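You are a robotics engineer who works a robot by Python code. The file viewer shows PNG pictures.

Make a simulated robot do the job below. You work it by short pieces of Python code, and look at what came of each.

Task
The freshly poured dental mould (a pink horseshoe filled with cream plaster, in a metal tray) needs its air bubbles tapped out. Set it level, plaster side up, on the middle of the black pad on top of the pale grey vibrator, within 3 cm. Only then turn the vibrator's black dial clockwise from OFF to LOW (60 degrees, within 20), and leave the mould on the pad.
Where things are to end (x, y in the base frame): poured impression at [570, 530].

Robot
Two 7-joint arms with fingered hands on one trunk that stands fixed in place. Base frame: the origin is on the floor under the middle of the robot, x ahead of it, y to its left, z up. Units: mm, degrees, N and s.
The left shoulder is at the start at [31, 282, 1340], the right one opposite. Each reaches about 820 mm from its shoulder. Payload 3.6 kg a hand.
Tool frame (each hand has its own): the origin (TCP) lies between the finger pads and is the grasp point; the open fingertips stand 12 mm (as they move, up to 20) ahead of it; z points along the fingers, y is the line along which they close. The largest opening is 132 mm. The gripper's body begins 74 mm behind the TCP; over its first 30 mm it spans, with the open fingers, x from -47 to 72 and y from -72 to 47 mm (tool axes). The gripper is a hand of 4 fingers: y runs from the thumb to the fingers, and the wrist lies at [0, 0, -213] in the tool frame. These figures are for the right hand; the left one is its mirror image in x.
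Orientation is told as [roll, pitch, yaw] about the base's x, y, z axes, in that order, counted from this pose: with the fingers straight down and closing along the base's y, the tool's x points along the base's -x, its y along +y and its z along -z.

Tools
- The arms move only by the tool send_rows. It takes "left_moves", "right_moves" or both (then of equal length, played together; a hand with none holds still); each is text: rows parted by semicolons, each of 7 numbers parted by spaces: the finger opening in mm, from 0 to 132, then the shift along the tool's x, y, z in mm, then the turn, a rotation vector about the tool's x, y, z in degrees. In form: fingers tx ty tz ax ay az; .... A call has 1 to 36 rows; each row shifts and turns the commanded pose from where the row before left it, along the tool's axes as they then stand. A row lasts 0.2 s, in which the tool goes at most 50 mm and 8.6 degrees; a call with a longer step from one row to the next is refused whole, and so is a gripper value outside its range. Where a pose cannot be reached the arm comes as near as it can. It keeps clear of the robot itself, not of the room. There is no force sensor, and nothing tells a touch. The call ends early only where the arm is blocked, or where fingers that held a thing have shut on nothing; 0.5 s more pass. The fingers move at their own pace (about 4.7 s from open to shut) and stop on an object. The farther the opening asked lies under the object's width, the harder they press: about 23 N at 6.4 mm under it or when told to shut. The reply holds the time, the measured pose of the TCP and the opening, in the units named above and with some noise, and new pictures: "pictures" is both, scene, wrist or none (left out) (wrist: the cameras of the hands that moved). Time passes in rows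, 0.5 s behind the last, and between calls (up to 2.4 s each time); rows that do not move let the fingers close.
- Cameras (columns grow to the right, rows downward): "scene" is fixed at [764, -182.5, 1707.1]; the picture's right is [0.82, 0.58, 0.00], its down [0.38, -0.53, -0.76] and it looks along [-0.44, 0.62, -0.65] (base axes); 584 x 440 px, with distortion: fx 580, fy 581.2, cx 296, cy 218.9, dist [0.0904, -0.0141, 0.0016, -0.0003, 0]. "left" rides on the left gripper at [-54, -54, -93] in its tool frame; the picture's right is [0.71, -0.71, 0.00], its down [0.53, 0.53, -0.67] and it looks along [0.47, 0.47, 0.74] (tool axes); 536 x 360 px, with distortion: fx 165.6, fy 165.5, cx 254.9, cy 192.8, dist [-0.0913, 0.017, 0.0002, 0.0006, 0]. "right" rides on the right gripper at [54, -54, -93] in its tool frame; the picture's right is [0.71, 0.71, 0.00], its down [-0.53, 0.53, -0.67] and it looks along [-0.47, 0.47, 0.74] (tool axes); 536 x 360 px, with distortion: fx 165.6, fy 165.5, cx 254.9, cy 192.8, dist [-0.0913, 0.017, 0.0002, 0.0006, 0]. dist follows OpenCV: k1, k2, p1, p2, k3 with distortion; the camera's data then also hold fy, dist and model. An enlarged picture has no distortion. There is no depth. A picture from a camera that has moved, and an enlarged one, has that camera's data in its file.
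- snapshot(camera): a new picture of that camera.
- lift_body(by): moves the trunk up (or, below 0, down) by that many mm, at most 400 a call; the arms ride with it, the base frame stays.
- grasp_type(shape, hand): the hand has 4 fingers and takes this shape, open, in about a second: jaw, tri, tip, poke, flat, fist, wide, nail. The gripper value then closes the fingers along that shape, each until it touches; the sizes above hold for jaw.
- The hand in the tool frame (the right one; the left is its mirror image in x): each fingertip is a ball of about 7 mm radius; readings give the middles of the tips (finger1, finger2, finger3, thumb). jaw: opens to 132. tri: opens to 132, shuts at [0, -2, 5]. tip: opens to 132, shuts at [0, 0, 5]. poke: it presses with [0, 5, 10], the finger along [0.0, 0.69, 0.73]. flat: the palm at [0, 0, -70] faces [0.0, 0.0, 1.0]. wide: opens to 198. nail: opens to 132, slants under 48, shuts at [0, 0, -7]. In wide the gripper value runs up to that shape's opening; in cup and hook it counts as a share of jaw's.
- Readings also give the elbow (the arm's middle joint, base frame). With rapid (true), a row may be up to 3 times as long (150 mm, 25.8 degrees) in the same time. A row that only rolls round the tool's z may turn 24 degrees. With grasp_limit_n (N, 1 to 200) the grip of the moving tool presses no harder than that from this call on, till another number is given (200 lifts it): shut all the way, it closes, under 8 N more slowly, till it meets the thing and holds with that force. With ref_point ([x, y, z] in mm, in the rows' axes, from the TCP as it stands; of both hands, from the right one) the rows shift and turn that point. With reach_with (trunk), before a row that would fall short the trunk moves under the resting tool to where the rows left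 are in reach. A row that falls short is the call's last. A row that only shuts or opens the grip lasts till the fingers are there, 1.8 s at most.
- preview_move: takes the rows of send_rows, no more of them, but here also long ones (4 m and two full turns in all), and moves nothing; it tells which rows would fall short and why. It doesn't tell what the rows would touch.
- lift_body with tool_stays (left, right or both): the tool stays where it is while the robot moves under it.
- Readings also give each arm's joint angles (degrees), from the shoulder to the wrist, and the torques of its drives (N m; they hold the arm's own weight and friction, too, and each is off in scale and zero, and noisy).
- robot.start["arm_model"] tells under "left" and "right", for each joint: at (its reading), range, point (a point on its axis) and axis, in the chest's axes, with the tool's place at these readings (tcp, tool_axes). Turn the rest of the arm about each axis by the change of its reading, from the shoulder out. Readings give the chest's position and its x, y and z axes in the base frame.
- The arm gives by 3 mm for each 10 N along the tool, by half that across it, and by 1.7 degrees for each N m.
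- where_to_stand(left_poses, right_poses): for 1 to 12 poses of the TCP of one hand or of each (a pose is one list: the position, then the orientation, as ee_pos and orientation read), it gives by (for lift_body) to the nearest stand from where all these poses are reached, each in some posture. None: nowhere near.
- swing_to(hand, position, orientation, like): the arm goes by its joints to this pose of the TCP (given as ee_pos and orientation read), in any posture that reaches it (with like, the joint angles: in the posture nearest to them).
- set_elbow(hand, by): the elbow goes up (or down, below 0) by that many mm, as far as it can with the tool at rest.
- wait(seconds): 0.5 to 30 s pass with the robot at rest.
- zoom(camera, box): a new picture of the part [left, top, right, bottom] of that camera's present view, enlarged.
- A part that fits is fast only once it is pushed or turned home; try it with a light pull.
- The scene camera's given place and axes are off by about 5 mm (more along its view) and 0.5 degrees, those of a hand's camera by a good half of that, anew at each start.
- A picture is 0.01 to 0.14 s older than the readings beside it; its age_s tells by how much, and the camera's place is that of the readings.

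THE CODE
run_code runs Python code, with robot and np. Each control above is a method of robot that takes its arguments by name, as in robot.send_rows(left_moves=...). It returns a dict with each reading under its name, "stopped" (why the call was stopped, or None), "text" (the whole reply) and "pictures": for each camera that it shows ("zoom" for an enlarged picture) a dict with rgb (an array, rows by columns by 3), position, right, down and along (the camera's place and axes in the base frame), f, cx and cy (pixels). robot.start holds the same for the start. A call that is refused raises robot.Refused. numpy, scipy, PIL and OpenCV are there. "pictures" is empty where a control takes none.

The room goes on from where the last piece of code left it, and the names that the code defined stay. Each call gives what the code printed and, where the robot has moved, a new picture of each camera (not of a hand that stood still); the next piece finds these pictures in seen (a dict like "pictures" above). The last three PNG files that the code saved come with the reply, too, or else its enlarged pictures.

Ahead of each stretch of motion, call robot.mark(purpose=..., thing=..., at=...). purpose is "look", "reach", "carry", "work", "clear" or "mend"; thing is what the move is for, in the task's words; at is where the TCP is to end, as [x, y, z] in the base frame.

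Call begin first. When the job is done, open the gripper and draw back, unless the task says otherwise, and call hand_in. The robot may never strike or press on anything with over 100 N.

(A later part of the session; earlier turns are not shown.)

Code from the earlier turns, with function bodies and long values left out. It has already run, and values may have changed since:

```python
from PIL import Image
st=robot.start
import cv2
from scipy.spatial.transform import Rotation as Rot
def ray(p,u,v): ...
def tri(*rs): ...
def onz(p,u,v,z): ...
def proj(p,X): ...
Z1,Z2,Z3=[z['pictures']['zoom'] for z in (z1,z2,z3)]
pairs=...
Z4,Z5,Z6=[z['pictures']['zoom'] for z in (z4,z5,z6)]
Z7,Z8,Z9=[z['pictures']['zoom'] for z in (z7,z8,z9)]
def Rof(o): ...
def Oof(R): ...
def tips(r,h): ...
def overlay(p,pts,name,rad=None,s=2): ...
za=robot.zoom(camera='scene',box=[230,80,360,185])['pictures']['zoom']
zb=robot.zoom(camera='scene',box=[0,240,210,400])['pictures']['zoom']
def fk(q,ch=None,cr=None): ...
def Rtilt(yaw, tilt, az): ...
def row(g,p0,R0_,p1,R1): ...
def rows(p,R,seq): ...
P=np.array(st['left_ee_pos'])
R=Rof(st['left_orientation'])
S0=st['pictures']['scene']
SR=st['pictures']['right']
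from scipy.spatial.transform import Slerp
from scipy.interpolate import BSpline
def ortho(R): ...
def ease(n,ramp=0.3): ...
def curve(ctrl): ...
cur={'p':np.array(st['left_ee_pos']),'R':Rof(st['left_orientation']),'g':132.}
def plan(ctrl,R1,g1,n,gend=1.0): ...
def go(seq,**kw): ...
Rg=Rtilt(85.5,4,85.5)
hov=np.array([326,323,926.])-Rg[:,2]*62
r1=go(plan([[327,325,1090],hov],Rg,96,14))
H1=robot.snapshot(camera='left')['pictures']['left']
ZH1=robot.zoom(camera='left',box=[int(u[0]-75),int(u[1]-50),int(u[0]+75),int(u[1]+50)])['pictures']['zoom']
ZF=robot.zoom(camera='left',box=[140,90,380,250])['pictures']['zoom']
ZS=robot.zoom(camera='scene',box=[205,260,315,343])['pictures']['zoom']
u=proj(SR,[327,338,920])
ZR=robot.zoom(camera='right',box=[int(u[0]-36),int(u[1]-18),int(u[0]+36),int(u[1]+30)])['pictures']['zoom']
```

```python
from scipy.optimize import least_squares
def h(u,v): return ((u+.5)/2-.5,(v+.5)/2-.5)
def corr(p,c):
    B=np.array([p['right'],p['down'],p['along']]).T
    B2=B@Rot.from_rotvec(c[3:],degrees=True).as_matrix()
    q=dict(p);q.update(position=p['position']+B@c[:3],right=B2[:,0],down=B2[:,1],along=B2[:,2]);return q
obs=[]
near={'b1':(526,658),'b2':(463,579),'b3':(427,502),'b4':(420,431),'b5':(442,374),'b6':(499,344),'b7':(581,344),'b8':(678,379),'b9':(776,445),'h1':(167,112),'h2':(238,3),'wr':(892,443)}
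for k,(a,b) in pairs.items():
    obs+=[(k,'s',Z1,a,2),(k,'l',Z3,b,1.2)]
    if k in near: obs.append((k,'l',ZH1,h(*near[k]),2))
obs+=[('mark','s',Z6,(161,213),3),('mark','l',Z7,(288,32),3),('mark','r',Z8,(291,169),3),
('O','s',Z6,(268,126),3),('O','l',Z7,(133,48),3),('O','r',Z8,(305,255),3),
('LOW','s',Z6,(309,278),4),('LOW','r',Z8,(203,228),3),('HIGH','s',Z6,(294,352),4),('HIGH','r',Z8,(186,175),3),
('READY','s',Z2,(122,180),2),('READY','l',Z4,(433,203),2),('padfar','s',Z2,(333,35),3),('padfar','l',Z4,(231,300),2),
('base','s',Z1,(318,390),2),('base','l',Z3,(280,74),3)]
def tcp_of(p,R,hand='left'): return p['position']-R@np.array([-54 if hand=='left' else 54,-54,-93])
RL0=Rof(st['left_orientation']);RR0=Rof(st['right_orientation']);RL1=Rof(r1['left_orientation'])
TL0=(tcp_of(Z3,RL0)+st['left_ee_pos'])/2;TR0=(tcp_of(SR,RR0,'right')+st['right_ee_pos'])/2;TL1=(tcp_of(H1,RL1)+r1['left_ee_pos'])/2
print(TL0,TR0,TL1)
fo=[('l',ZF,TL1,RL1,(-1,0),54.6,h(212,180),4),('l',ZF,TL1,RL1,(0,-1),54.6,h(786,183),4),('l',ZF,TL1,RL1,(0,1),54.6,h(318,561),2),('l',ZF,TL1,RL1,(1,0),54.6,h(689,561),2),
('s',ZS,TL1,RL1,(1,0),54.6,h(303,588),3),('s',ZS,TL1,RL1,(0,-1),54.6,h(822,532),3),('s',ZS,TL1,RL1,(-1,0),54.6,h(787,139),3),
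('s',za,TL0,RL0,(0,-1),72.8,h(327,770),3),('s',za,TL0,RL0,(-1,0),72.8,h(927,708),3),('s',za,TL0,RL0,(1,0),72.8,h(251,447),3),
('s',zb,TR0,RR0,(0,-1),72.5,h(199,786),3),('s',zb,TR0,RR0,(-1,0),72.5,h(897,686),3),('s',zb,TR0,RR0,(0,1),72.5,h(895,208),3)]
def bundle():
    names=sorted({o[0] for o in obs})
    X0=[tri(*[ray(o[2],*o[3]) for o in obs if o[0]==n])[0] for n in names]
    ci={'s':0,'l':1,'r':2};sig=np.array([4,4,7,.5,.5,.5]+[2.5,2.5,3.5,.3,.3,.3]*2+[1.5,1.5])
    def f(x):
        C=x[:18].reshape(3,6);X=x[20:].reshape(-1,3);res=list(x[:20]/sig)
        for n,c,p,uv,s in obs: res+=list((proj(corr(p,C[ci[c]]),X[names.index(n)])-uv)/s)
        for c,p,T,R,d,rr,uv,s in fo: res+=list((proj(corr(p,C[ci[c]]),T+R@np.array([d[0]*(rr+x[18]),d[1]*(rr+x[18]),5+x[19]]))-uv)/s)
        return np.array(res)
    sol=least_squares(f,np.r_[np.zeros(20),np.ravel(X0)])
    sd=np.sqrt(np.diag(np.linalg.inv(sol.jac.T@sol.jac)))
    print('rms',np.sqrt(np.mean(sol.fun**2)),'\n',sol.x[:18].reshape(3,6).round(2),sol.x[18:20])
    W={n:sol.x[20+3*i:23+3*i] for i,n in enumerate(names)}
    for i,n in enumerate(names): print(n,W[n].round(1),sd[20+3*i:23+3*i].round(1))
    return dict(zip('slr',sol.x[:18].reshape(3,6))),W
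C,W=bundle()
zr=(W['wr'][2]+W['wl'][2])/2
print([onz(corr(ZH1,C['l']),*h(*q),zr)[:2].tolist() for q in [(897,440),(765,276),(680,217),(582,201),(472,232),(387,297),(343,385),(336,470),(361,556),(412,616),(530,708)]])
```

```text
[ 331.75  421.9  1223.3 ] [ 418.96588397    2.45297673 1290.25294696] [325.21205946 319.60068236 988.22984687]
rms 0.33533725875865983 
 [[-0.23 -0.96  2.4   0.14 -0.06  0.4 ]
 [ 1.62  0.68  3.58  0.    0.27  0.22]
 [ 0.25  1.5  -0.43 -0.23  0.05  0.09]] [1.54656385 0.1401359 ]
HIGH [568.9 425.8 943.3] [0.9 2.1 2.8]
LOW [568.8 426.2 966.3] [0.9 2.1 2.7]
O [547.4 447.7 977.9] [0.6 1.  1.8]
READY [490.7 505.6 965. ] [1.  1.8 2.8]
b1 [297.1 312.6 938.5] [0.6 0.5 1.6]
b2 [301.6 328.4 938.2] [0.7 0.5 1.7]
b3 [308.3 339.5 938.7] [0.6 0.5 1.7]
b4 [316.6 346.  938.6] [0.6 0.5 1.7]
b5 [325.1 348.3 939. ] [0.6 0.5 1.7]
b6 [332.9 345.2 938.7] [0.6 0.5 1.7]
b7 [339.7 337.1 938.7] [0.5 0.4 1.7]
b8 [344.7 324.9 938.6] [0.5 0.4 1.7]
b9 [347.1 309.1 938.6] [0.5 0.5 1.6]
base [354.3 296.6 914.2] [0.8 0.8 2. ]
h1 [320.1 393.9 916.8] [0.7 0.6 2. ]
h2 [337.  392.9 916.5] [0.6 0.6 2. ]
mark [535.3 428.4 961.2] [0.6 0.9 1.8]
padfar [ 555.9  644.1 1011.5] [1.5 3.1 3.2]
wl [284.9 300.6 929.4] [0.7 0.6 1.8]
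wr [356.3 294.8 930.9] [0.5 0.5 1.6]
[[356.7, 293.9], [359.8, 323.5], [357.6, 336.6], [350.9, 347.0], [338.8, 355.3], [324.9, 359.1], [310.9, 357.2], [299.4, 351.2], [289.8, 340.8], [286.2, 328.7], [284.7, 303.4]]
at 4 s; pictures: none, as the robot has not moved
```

```python
gp=np.array([322.5,323.0,931.])
robot.mark(purpose='reach',thing='dental mould',at=gp.tolist())
r2=go(plan([[322.5,321.8,962],gp],Rg,92,6))
H2=robot.snapshot(camera='left')['pictures']['left']
ZF2=robot.zoom(camera='left',box=[140,90,380,250])['pictures']['zoom']
overlay(corr(ZF2,C['l']),list(tips(r2,'left'))+[W[k] for k in pairs],'a.png')
ZS2=robot.zoom(camera='scene',box=[205,270,315,353])['pictures']['zoom']
overlay(corr(ZS2,C['s']),tips(r2,'left'),'b.png',7)
print(tcp_of(H2,Rof(r2['left_orientation'])))
```

```text
stopped None | aim [322.5 323.  931. ] [ 0.  -4.  85.5]
  clock 5.6
  left_ee_pos [320.7, 324.0, 932.6]
  left_orientation [0.0, -4.0, 85.6]
  left_grip_width 90.9
  left_shape jaw
  left_fingertips [[-52.0, 0.0, 4.5], [0.9, 51.6, 4.9], [52.2, 0.3, 5.4], [-0.5, -51.8, 5.5]]
  left_joint angles [22.3, 59.2, -47.5, 120.2, -127.8, 88.9, 51.5]
  left_joint torques [6.69, 7.4, 2.6, 3.08, -0.09, -0.17, -0.06]
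  left_elbow [139.0, 532.2, 1184.8]
  left joints allow a turn about the tool's z of [240.0, -150.0]
  chest position [1.0, -0.8, 1335.8]
[322.12411893 324.30136472 930.75969374]
at 6 s; pictures: scene, left, a.png, b.png
```

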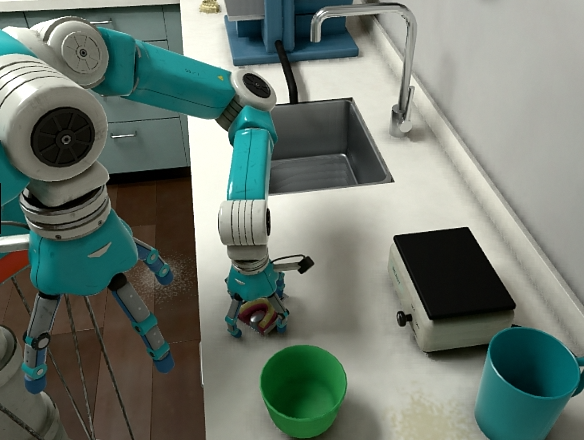

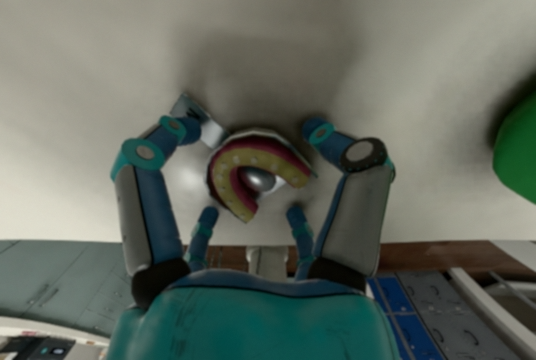

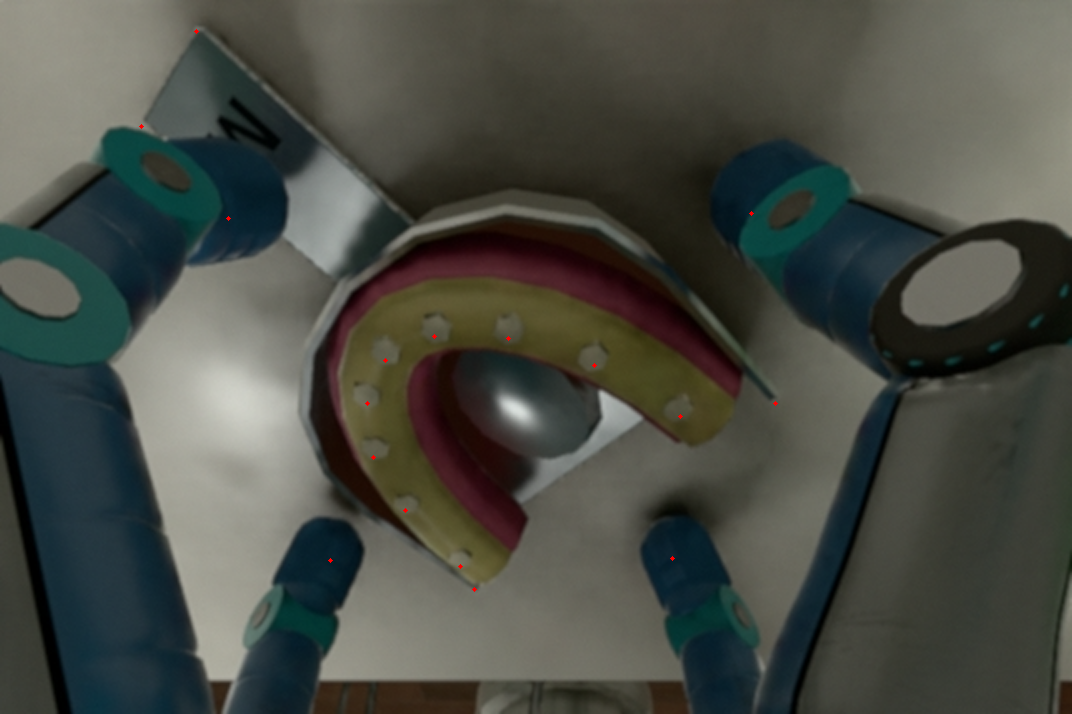

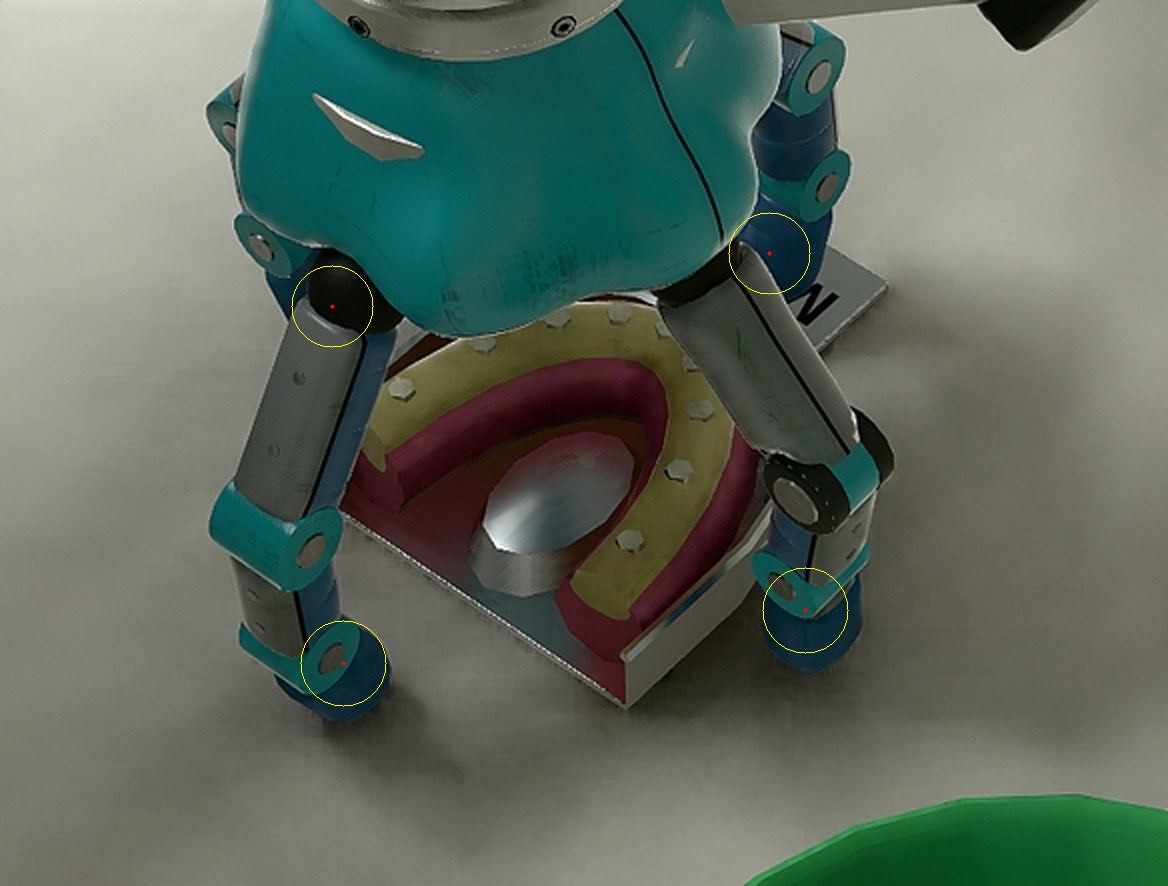

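```python
robot.mark(purpose='reach',thing='dental mould',at=gp.tolist())
r3=go([(65,cur['p'],cur['R'])],grasp_limit_n=15)
ZF3=robot.zoom(camera='left',box=[140,90,380,250])['pictures']['zoom']
overlay(corr(ZF3,C['l']),[W[k] for k in pairs],'a.png')
ZS3=robot.zoom(camera='scene',box=[205,270,315,353])['pictures']['zoom']
overlay(corr(ZS3,C['s']),[W[k] for k in pairs],'b.png')
print(r3['text'])
```

```text
stopped None | aim [322.5 323.  931. ] [ 0.  -4.  85.5]
  clock 6.9
  left_ee_pos [321.5, 323.2, 931.4]
  left_orientation [0.0, -4.0, 85.6]
  left_grip_width 65.8
  left_shape jaw
  left_fingertips [[-37.9, 0.0, 4.5], [-0.4, 39.1, 4.6], [36.7, 0.4, 4.9], [0.3, -41.5, 4.6]]
  left_joint angles [22.2, 59.2, -47.5, 120.2, -127.8, 88.8, 51.6]
  left_joint torques [6.97, 8.44, 3.06, 3.36, 0.02, -0.15, -0.09]
  left_elbow [138.3, 530.6, 1182.0]
  left joints allow a turn about the tool's z of [240.0, -150.0]
  chest position [1.1, -0.8, 1335.8]
clock: 6.9
left_ee_pos: [321.5, 323.2, 931.4]
left_orientation: [0.0, -4.0, 85.6]
left_grip_width: 65.8
left_shape: jaw
left_fingertips: [[-37.9, 0.0, 4.5], [-0.4, 39.1, 4.6], [36.7, 0.4, 4.9], [0.3, -41.5, 4.6]]
left_joint angles: [22.2, 59.2, -47.5, 120.2, -127.8, 88.8, 51.6]
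left_joint torques: [6.97, 8.44, 3.06, 3.36, 0.02, -0.15, -0.09]
left_elbow: [138.3, 530.6, 1182.0]
right_ee_pos: [418.0, 2.0, 1290.6]
right_orientation: [0.0, 0.1, -0.1]
right_grip_width: 131.7
right_shape: jaw
right_fingertips: [[71.9, 0.6, 4.8], [0.1, 72.0, 4.9], [-71.8, 0.2, 5.0], [-0.4, -73.0, 4.3]]
right_joint angles: [104.2, 26.4, -67.2, 82.3, -74.8, 99.2, 169.7]
right_joint torques: [13.64, 5.0, 5.63, -1.32, 0.02, 0.03, -0.01]
right_elbow: [340.6, -270.4, 1452.2]
left joints allow a turn about the tool's z of: [240.0, -150.0]
trunk travel left (down, up): [-613.0, 63.0]
chest position: [1.1, -0.8, 1335.8]
chest axes: [[1.0, 0.0, -0.0018], [0.0, 1.0, -0.0001], [0.0018, 0.0001, 1.0]]
at 7 s; pictures: scene, left, a.png, b.png
```

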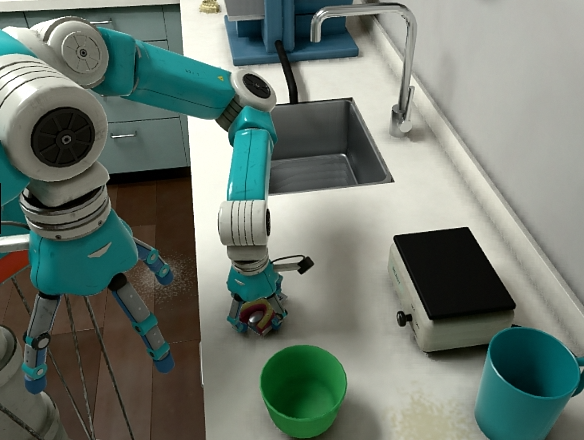

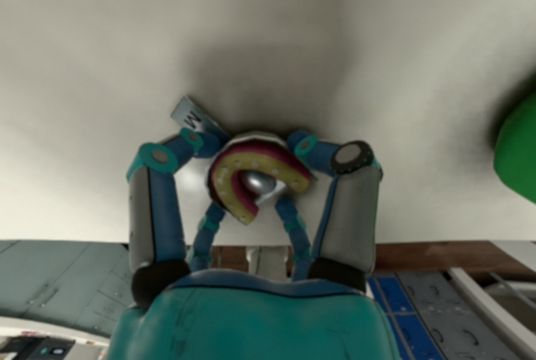

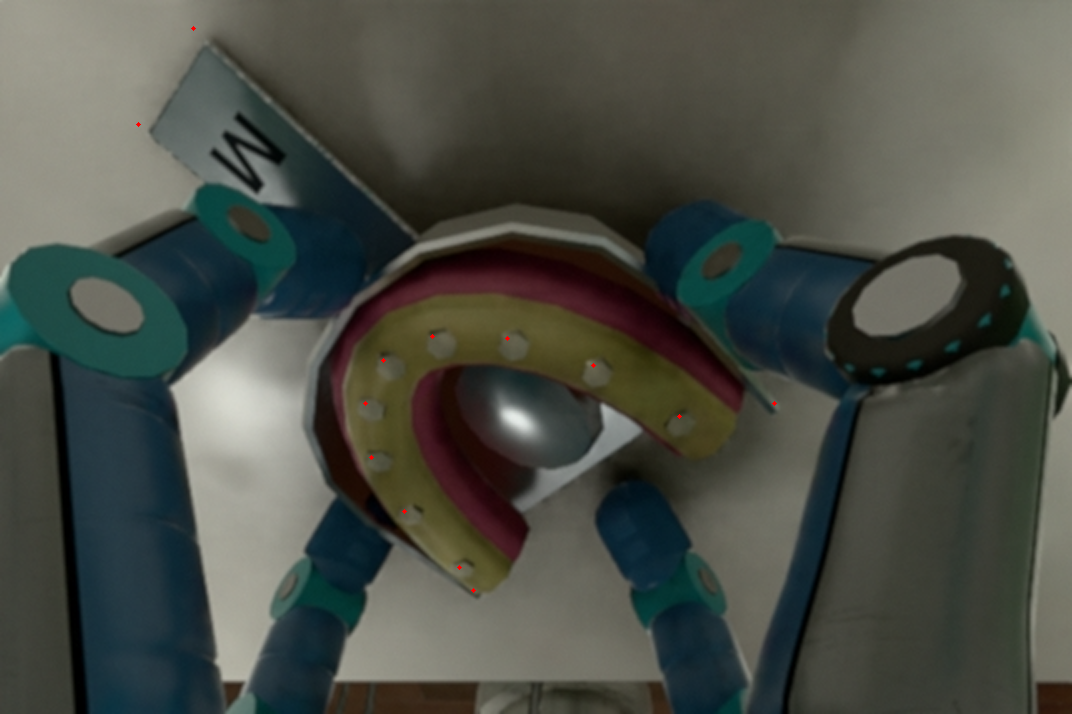

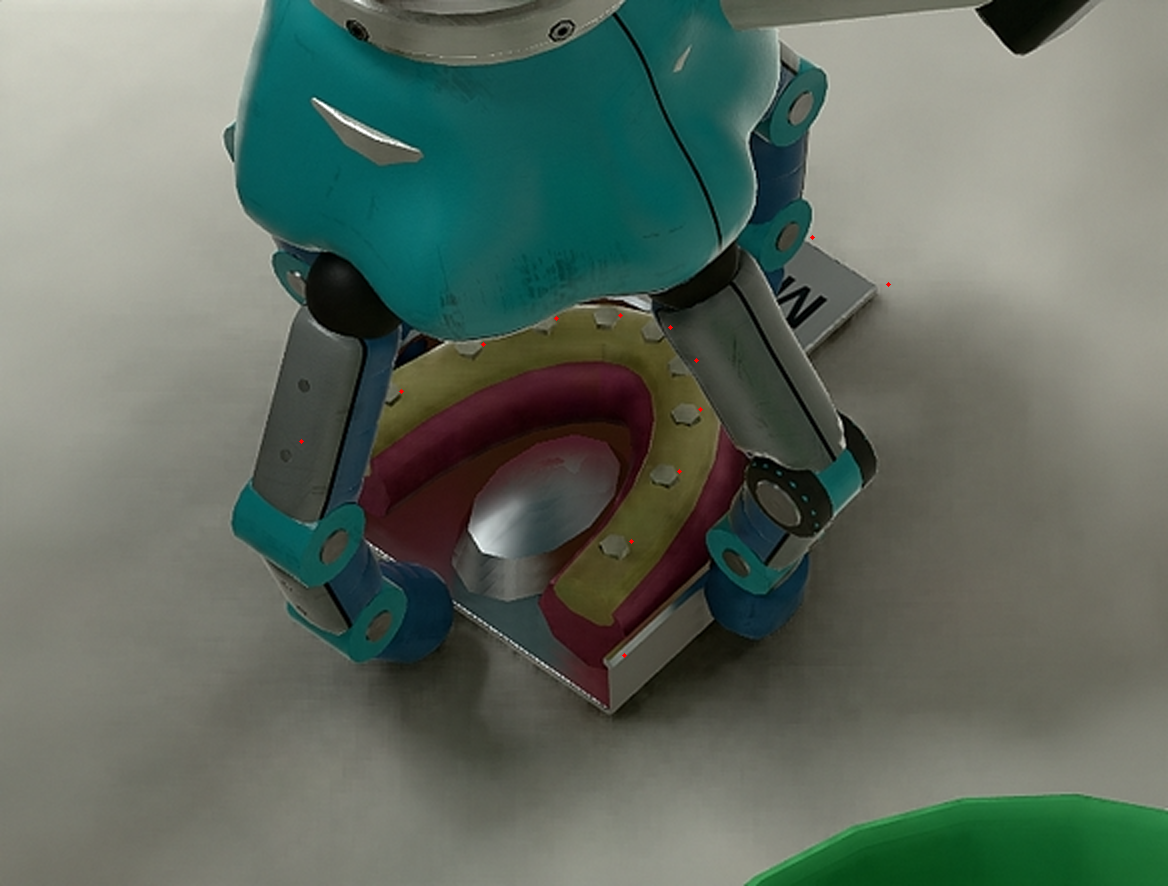

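```python
robot.mark(purpose='carry',thing='dental mould',at=[569,529,1030])
seq=[(60,cur['p'],cur['R'])];cur['g']=60
seq+=plan([gp+[0,0,22]],Rg,60,4)
r4=go(seq)
ZF4=robot.zoom(camera='left',box=[140,90,380,250])['pictures']['zoom']
overlay(corr(ZF4,C['l']),[W[k]+[-1.3,-2.2,22] for k in pairs],'a.png')
ZS4=robot.zoom(camera='scene',box=[205,270,315,353])['pictures']['zoom']
overlay(corr(ZS4,C['s']),[W[k]+[-1.3,-2.2,22] for k in pairs],'b.png')
ZP=robot.zoom(camera='scene',box=[370,215,540,365])['pictures']['zoom']
overlay(corr(ZP,C['s']),[[570,530,1012]],'c.png')
```

```text
stopped None | aim [322.5 323.  953. ] [ 0.  -4.  85.5]
  clock 8.4
  left_ee_pos [323.8, 324.0, 954.3]
  left_orientation [0.0, -3.9, 85.6]
  left_grip_width 65.1
  left_shape jaw
  left_fingertips [[-37.9, 0.0, 4.5], [-0.4, 39.1, 4.6], [36.0, 0.6, 5.2], [0.2, -39.7, 4.9]]
  left_joint angles [23.5, 60.6, -45.8, 122.9, -125.1, 91.3, 52.6]
  left_joint torques [6.98, 9.04, 2.94, 3.45, -0.11, -0.18, -0.04]
  left_elbow [143.1, 534.2, 1191.8]
  left joints allow a turn about the tool's z of [240.0, -140.0]
  chest position [1.2, -0.8, 1335.8]
at 8 s; pictures: scene, left, a.png, b.png, c.png
```

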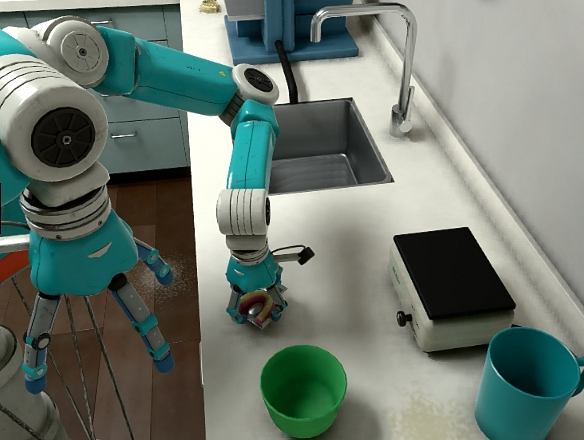

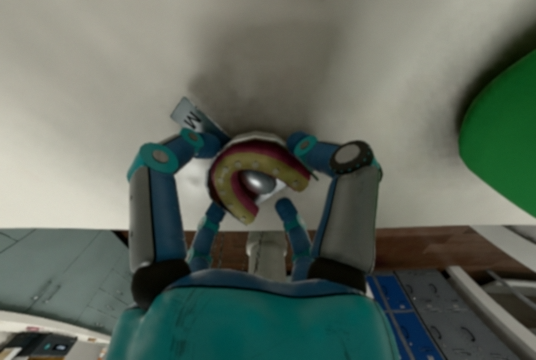

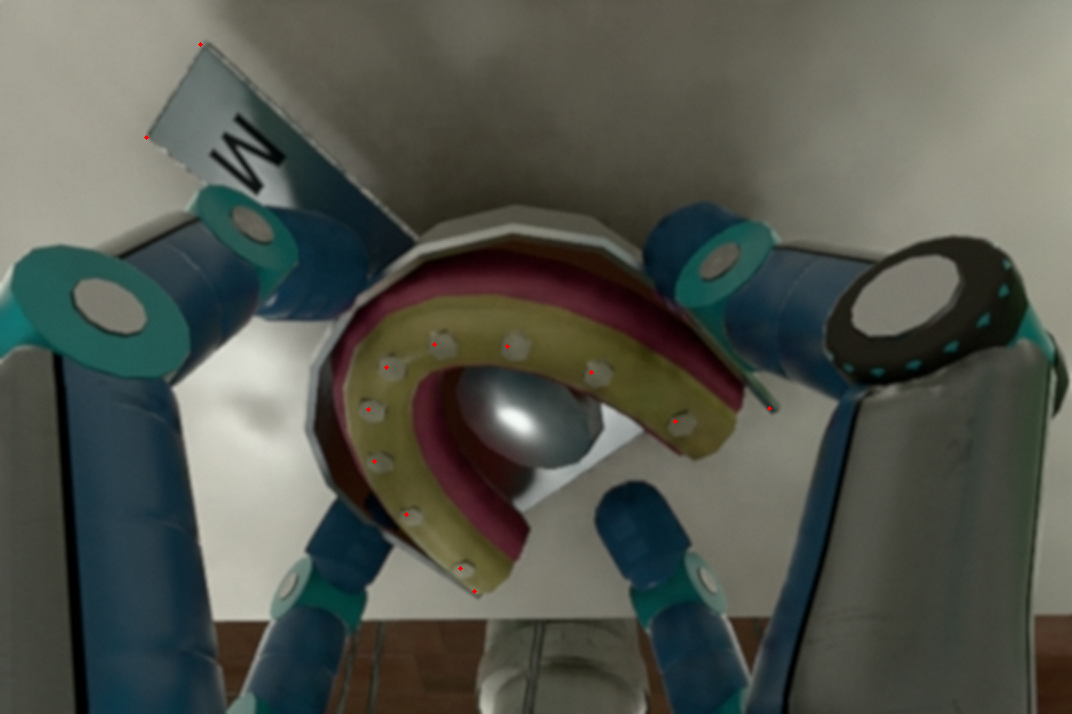

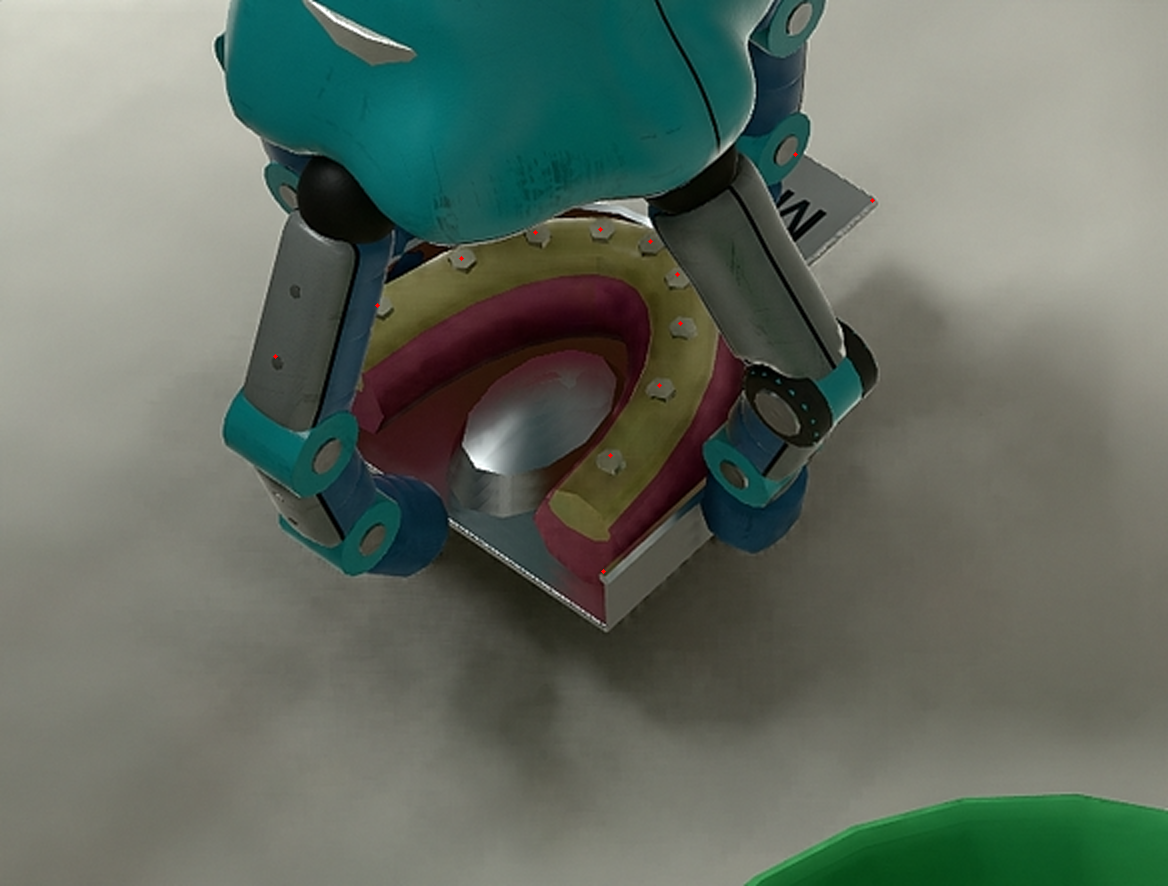

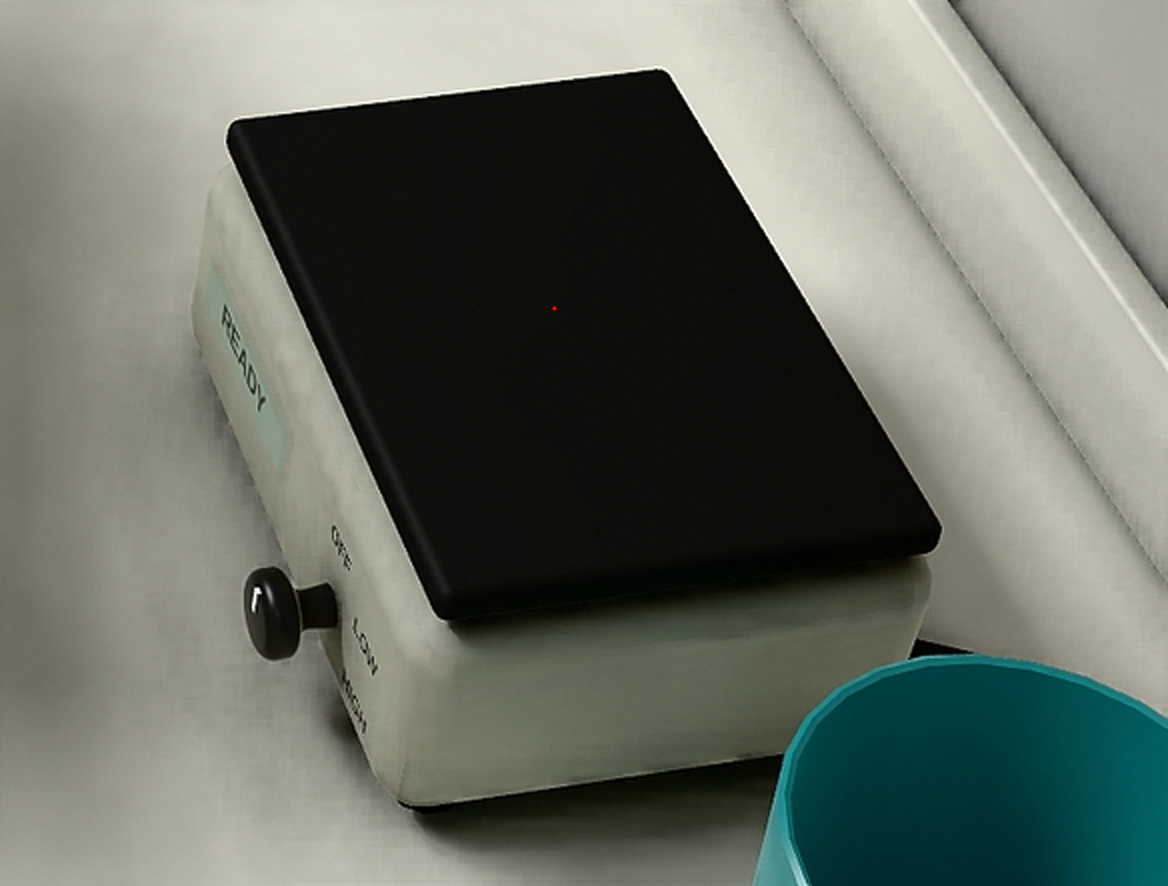

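```python
Rp=Rtilt(45,4,45)
seq=plan([[335,333,1055],[480,455,1080],[560,521,1072],[567,528,1054]],Rp,60,15)
print(robot.preview_move(left_moves=rows(cur['p'],cur['R'],seq+[(60,[567,528,1026],Rp)]))['text'])
robot.mark(purpose='carry',thing='dental mould',at=[567,528,1030])
r5=go(seq)
H5=robot.snapshot(camera='left')['pictures']['left']
print(tcp_of(H5,Rof(r5['left_orientation'])))
padc=[onz(corr(ZP,C['s']),*h(*q),1013) for q in [(229,120),(667,67),(944,532),(440,602)]]
print(padc,np.mean(padc,0))
overlay(corr(H5,C['l']),padc,'a.png')
ZP5=robot.zoom(camera='scene',box=[370,215,540,365])['pictures']['zoom']
overlay(corr(ZP5,C['s']),padc,'b.png')
```

```text
every row is in reach
left fingertips at the last pose, as now bent (base frame): [[593.0, 555.0, 1024.0], [539.0, 556.0, 1021.0], [541.0, 503.0, 1019.0], [595.0, 500.0, 1022.0]]
stopped None | aim [ 567.  528. 1054.] [-0. -4. 45.]
  clock 11.8
  left_ee_pos [568.0, 528.6, 1052.3]
  left_orientation [0.1, -4.0, 45.2]
  left_grip_width 65.1
  left_shape jaw
  left_fingertips [[-37.9, 0.0, 4.5], [-0.4, 39.1, 4.6], [36.0, 0.6, 5.2], [0.2, -39.7, 4.9]]
  left_joint angles [58.1, 54.7, -45.3, 45.7, -109.5, 85.8, -46.4]
  left_joint torques [12.21, 9.82, 2.44, 2.13, -0.05, -0.32, -0.14]
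  left_elbow [270.5, 482.9, 1284.2]
  left joints allow a turn about the tool's z of [120.0, -220.0]
  chest position [1.4, -0.8, 1335.8]
[ 566.17707607  529.73964371 1052.85385319]
[array([ 457.8,  547.5, 1013. ]), array([ 555.9,  644.9, 1013. ]), array([ 688.6,  510. , 1013. ]), array([ 590.1,  412.5, 1013. ])] [ 573.1    528.725 1013.   ]
at 12 s; pictures: scene, left, a.png, b.png
```

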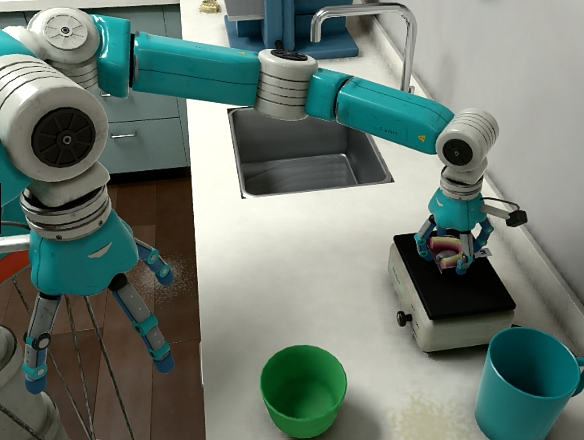

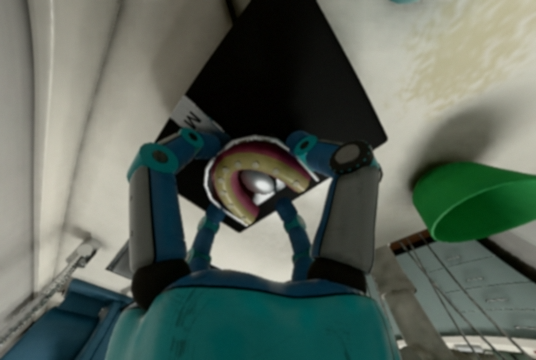

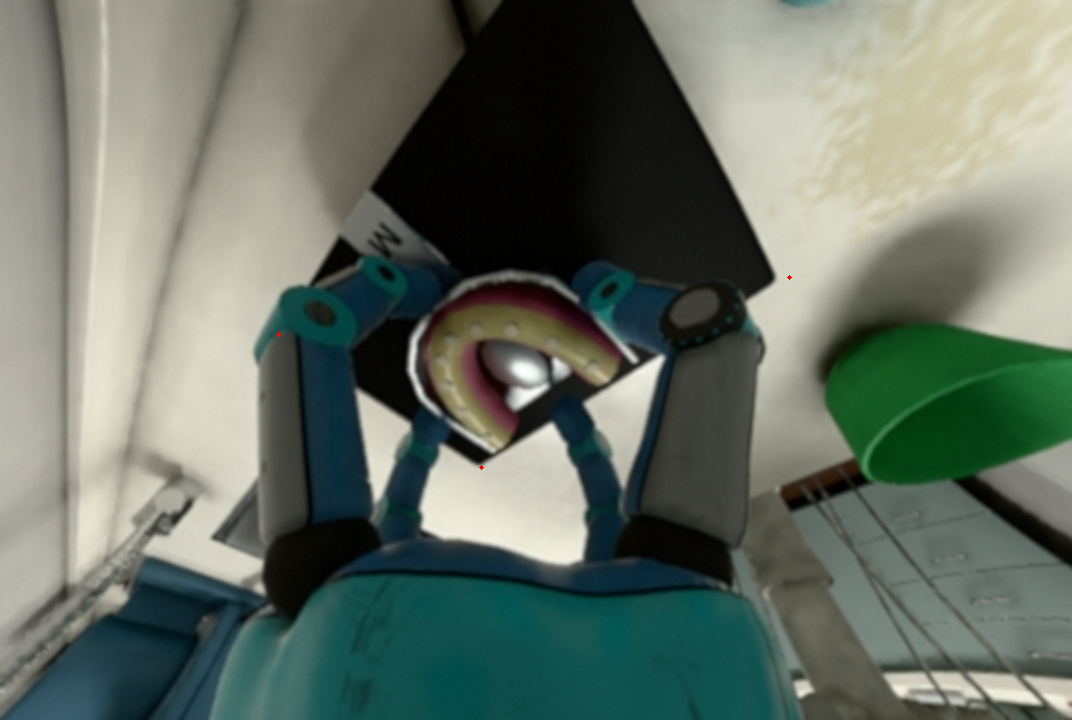

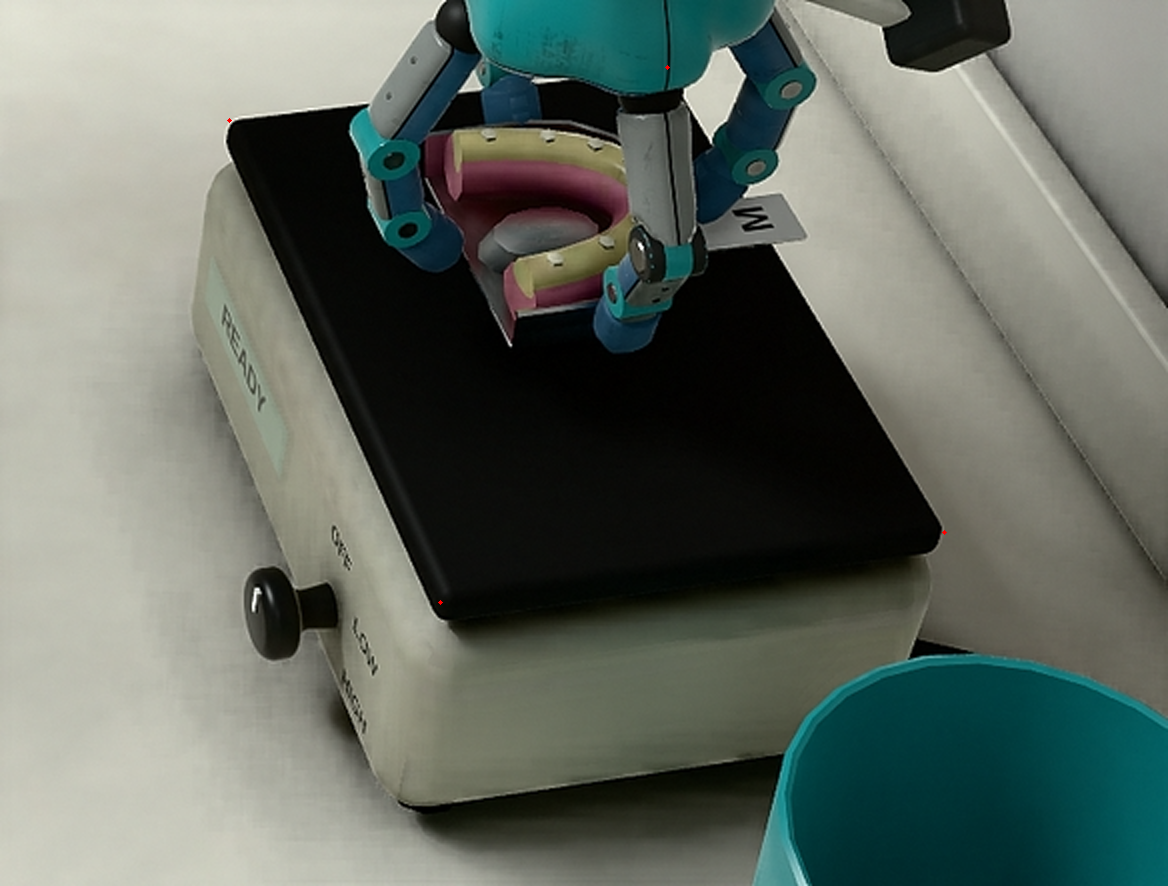

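```python
cs=corr(ZP,C['s']);cl=corr(H5,C['l']);cl0=corr(Z4,C['l'])
print(tri(ray(cs,*h(440,602)),ray(cl,*h(778,280))),tri(ray(cs,*h(229,120)),ray(cl,*h(480,464))))
# silhouette edges: each ray is tangent to a rounded top edge (radius rr)
def edgepts(p,a,b,n=8,w=6):
    g=cv2.cvtColor(np.ascontiguousarray(p['rgb']),cv2.COLOR_RGB2GRAY).astype(float)
    from scipy.ndimage import map_coordinates
    a=np.array(a,float);b=np.array(b,float);t=(b-a)/np.linalg.norm(b-a);nn=np.array([-t[1],t[0]]);out=[]
    for s in np.linspace(0,1,n):
        ss=np.linspace(-w,w,97);q=a+s*(b-a)+ss[:,None]*nn
        v=map_coordinates(g,[q[:,1],q[:,0]],order=1);m=(v[:8].mean()+v[-8:].mean())/2
        out.append(q[np.argmin(abs(v-m))])
    return out
E=[(cs,'L',edgepts(ZP,h(260,116),h(640,71))),(cs,'B',edgepts(ZP,h(685,100),h(928,505))),
(cl,'R',edgepts(H5,h(645,18),h(768,258),w=4)),(cl,'B',edgepts(H5,h(455,66),h(380,177),w=4)),(cl,'L',edgepts(H5,h(366,393),h(400,414),w=4,n=4)),(cl,'F',edgepts(H5,h(500,453),h(545,426),w=4,n=4)),(cl,'F',edgepts(H5,h(598,393),h(645,364),w=4,n=4)),
(cl0,'L',edgepts(Z4,(245,300),(365,301),n=4)),(cl0,'B',edgepts(Z4,(35,22),(218,282),n=4))]
def fpad(x,rr=3):
    c=x[:3];a=np.radians(x[3]);n=np.array([np.cos(a),np.sin(a),0]);t=np.array([-n[1],n[0],0]);res=[]
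    for p,s,pts in E:
        out,al,hw={'B':(n,t,x[4]),'F':(-n,t,x[4]),'L':(t,n,x[5]),'R':(-t,n,x[5])}[s]
        for q in pts:
            o,d=ray(p,*q);m=np.cross(al,d);m/=np.linalg.norm(m)
            if m@(out+[0,0,1])<0:m=-m
            res.append(m@(o-(c+out*(hw-rr)-[0,0,rr]))-rr)
    return res
sol=least_squares(fpad,[570,530,1010,45,70,95]);print(sol.x.round(1),np.round(sol.fun,1))
```

```text
(array([ 588.7,  414.8, 1010.7]), [0.9, 0.9]) (array([ 457.3,  549. , 1010.9]), [0.5, 0.5])
[ 572.4  530.8 1014.4   44.9   68.5   92.6] [ 0.1  0.2  0.1 -0.  -0.1  0.  -0.  -0.1  0.  -0.  -0.1  0.  -0.  -0.
 -0.1 -0.   0.1  0.1  0.1  0.  -0.  -0.1 -0.1 -0.2  0.2  0.3  0.2  0.3
  0.2  0.2  0.3  0.3  0.7  0.7  0.6  0.6  0.7 -0.4 -0.6 -0.6  0.   0.7
  0.1  0.1 -0.5 -0.5 -0.5 -0.4 -0.5 -0.6 -0.7 -0.8]
at 12 s; pictures: none, as the robot has not moved
```

```python
pp=np.array([569.5,527.5,1030.])
robot.mark(purpose='carry',thing='dental mould',at=pp.tolist())
p0=cur['p'].copy()
r6=go([(60,p0+(pp-p0)*np.array([a,a,s]),Rp) for a,s in ((.3,.2),(.7,.5),(1,.75),(1,.9),(1,1))])
ZF6=robot.zoom(camera='left',box=[140,90,380,250])['pictures']['zoom']
print(tcp_of(ZF6,Rof(r6['left_orientation'])))
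ZP6=robot.zoom(camera='scene',box=[400,225,510,308])['pictures']['zoom']
Image.fromarray(np.vstack([ZF4['rgb'],ZF6['rgb']])).save('a.png')
overlay(corr(ZP6,C['s']),[[572,531,1013]],'b.png')
```

```text
stopped None | aim [ 569.5  527.5 1030. ] [-0. -4. 45.]
  clock 13.2
  left_ee_pos [568.1, 528.3, 1031.8]
  left_orientation [0.0, -4.0, 45.3]
  left_grip_width 65.1
  left_shape jaw
  left_fingertips [[-37.9, 0.0, 4.5], [-0.4, 39.1, 4.6], [35.9, 0.8, 4.0], [0.2, -39.7, 4.9]]
  left_joint angles [57.3, 52.9, -45.9, 43.0, -109.8, 83.2, -47.4]
  left_joint torques [11.89, 8.83, 2.21, 1.99, 0.1, -0.11, -0.12]
  left_elbow [270.9, 475.4, 1271.7]
  left joints allow a turn about the tool's z of [120.0, -220.0]
  chest position [1.3, -0.8, 1335.8]
[ 568.78920898  528.40484827 1031.45969374]
at 13 s; pictures: scene, left, a.png, b.png
```

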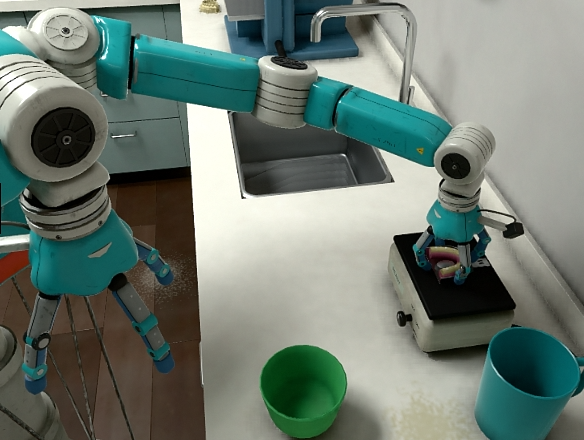

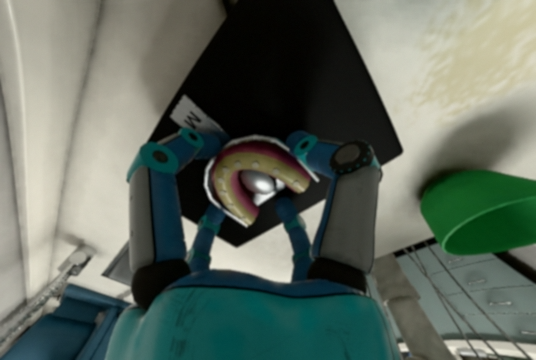

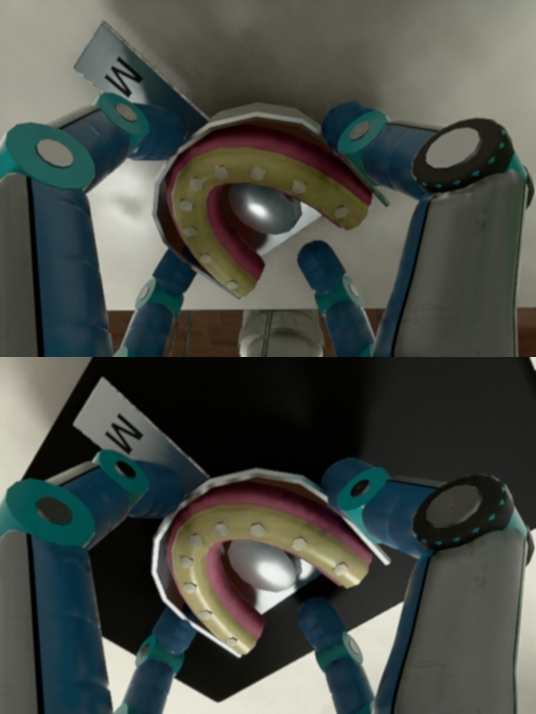

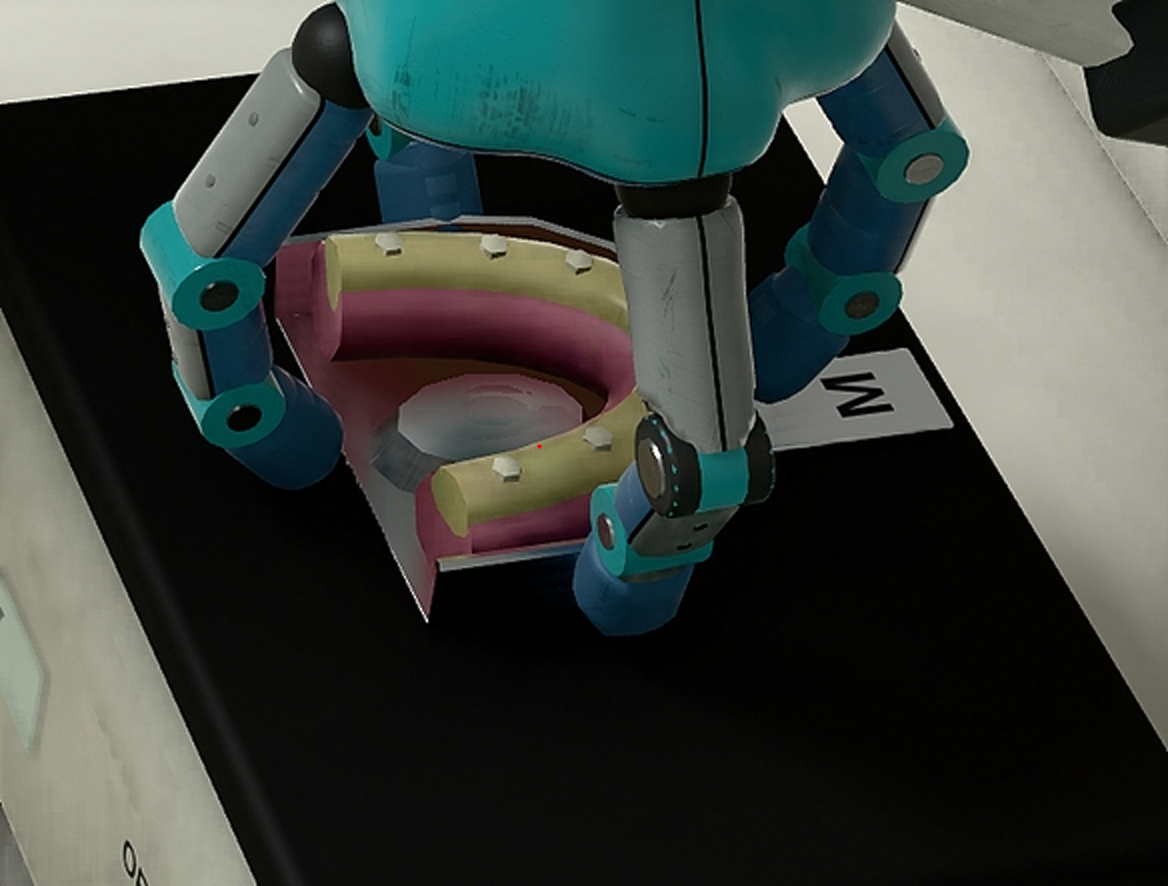

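```python
n_=np.array([1,1,0])/2**.5;t_=np.array([-1,1,0])/2**.5;up=np.array([0,0,1.])
def ring(c,r,k=24): return [c+r*(np.cos(a)*t_+np.sin(a)*up) for a in np.linspace(0,2*np.pi,k,endpoint=False)]
K=W['mark']+n_*5.5-up*6
print(K,K@n_,K@t_)
pts=ring(K,13)+ring(K-5*n_,10)+ring(K+(703.6-K@n_)*n_,7)+[K-5*n_]
for p,c,nm in ((Z6,'s','a.png'),(Z7,'l','b.png'),(Z8,'r','c.png')): overlay(corr(p,C[c]),pts,nm)
def Rdial(phi,T=30): return Rot.from_rotvec(n_*np.radians(phi)).as_matrix()@Rtilt(45,90-T,45)
for phi in (-40,-30,0,20,30):
    R=Rdial(phi);T=K-5*R[:,2];w=T-213*R[:,2]
    kn=[T+R@np.array([50*a,50*b,-41]) for a,b in ((1,0),(0,1),(0,-1))];tp=[T+R@np.array([29*a,29*b,5]) for a,b in ((1,0),(0,1),(0,-1),(-1,0))]
    print(phi,'wrist',w.round(),'to cup axis',np.linalg.norm(w[:2]-[490,221]).round(),'knuckle clr',(min(k[2] for k in kn)-9-914).round(1),'tip clr',(min(k[2] for k in tp)-8-914).round(1),'face clr',(703.6-max(k@n_ for k in tp)-7).round(1))
Ra=Rdial(-38)
s=[(88,pp+[-5,-5,50],Rp),(44,K-65*Ra[:,2],Ra),(44,K-5*Ra[:,2],Ra)]+[(20,K-5*Rdial(a)[:,2],Rdial(a)) for a in (-20,0,24)]
print(robot.preview_move(left_moves=rows(cur['p'],cur['R'],s))['text'])
```

```text
[539.1518105  432.31401797 955.15619295] 686.9300749973427 -75.54572758474944
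-40 wrist [ 356.  348. 1039.] to cup axis 185.0 knuckle clr 16.6 tip clr 13.9 face clr -4.8
-30 wrist [ 367.  337. 1050.] to cup axis 169.0 knuckle clr 14.6 tip clr 11.4 face clr -4.8
0 wrist [ 406.  299. 1064.] to cup axis 115.0 knuckle clr 11.9 tip clr 8.0 face clr -4.8
20 wrist [ 432.  272. 1058.] to cup axis 78.0 knuckle clr 13.1 tip clr 9.6 face clr -4.8
30 wrist [ 444.  260. 1050.] to cup axis 60.0 knuckle clr 14.6 tip clr 11.4 face clr -4.8
left hand would fall short: row 2, 3, 4, 5 (row 2: joint 5 at its end (1 is at the shoulder); short by 52.0 mm and 20.0 degrees; another posture of the arm reaches the last pose; with reach_with the robot looks for a place from which the rows are in reach)
left fingertips at the last pose, as now bent (base frame): [[561.0, 437.0, 986.0], [513.0, 458.0, 972.0], [516.0, 428.0, 928.0], [564.0, 407.0, 939.0]]
at 13 s; pictures: scene, a.png, b.png, c.png
```

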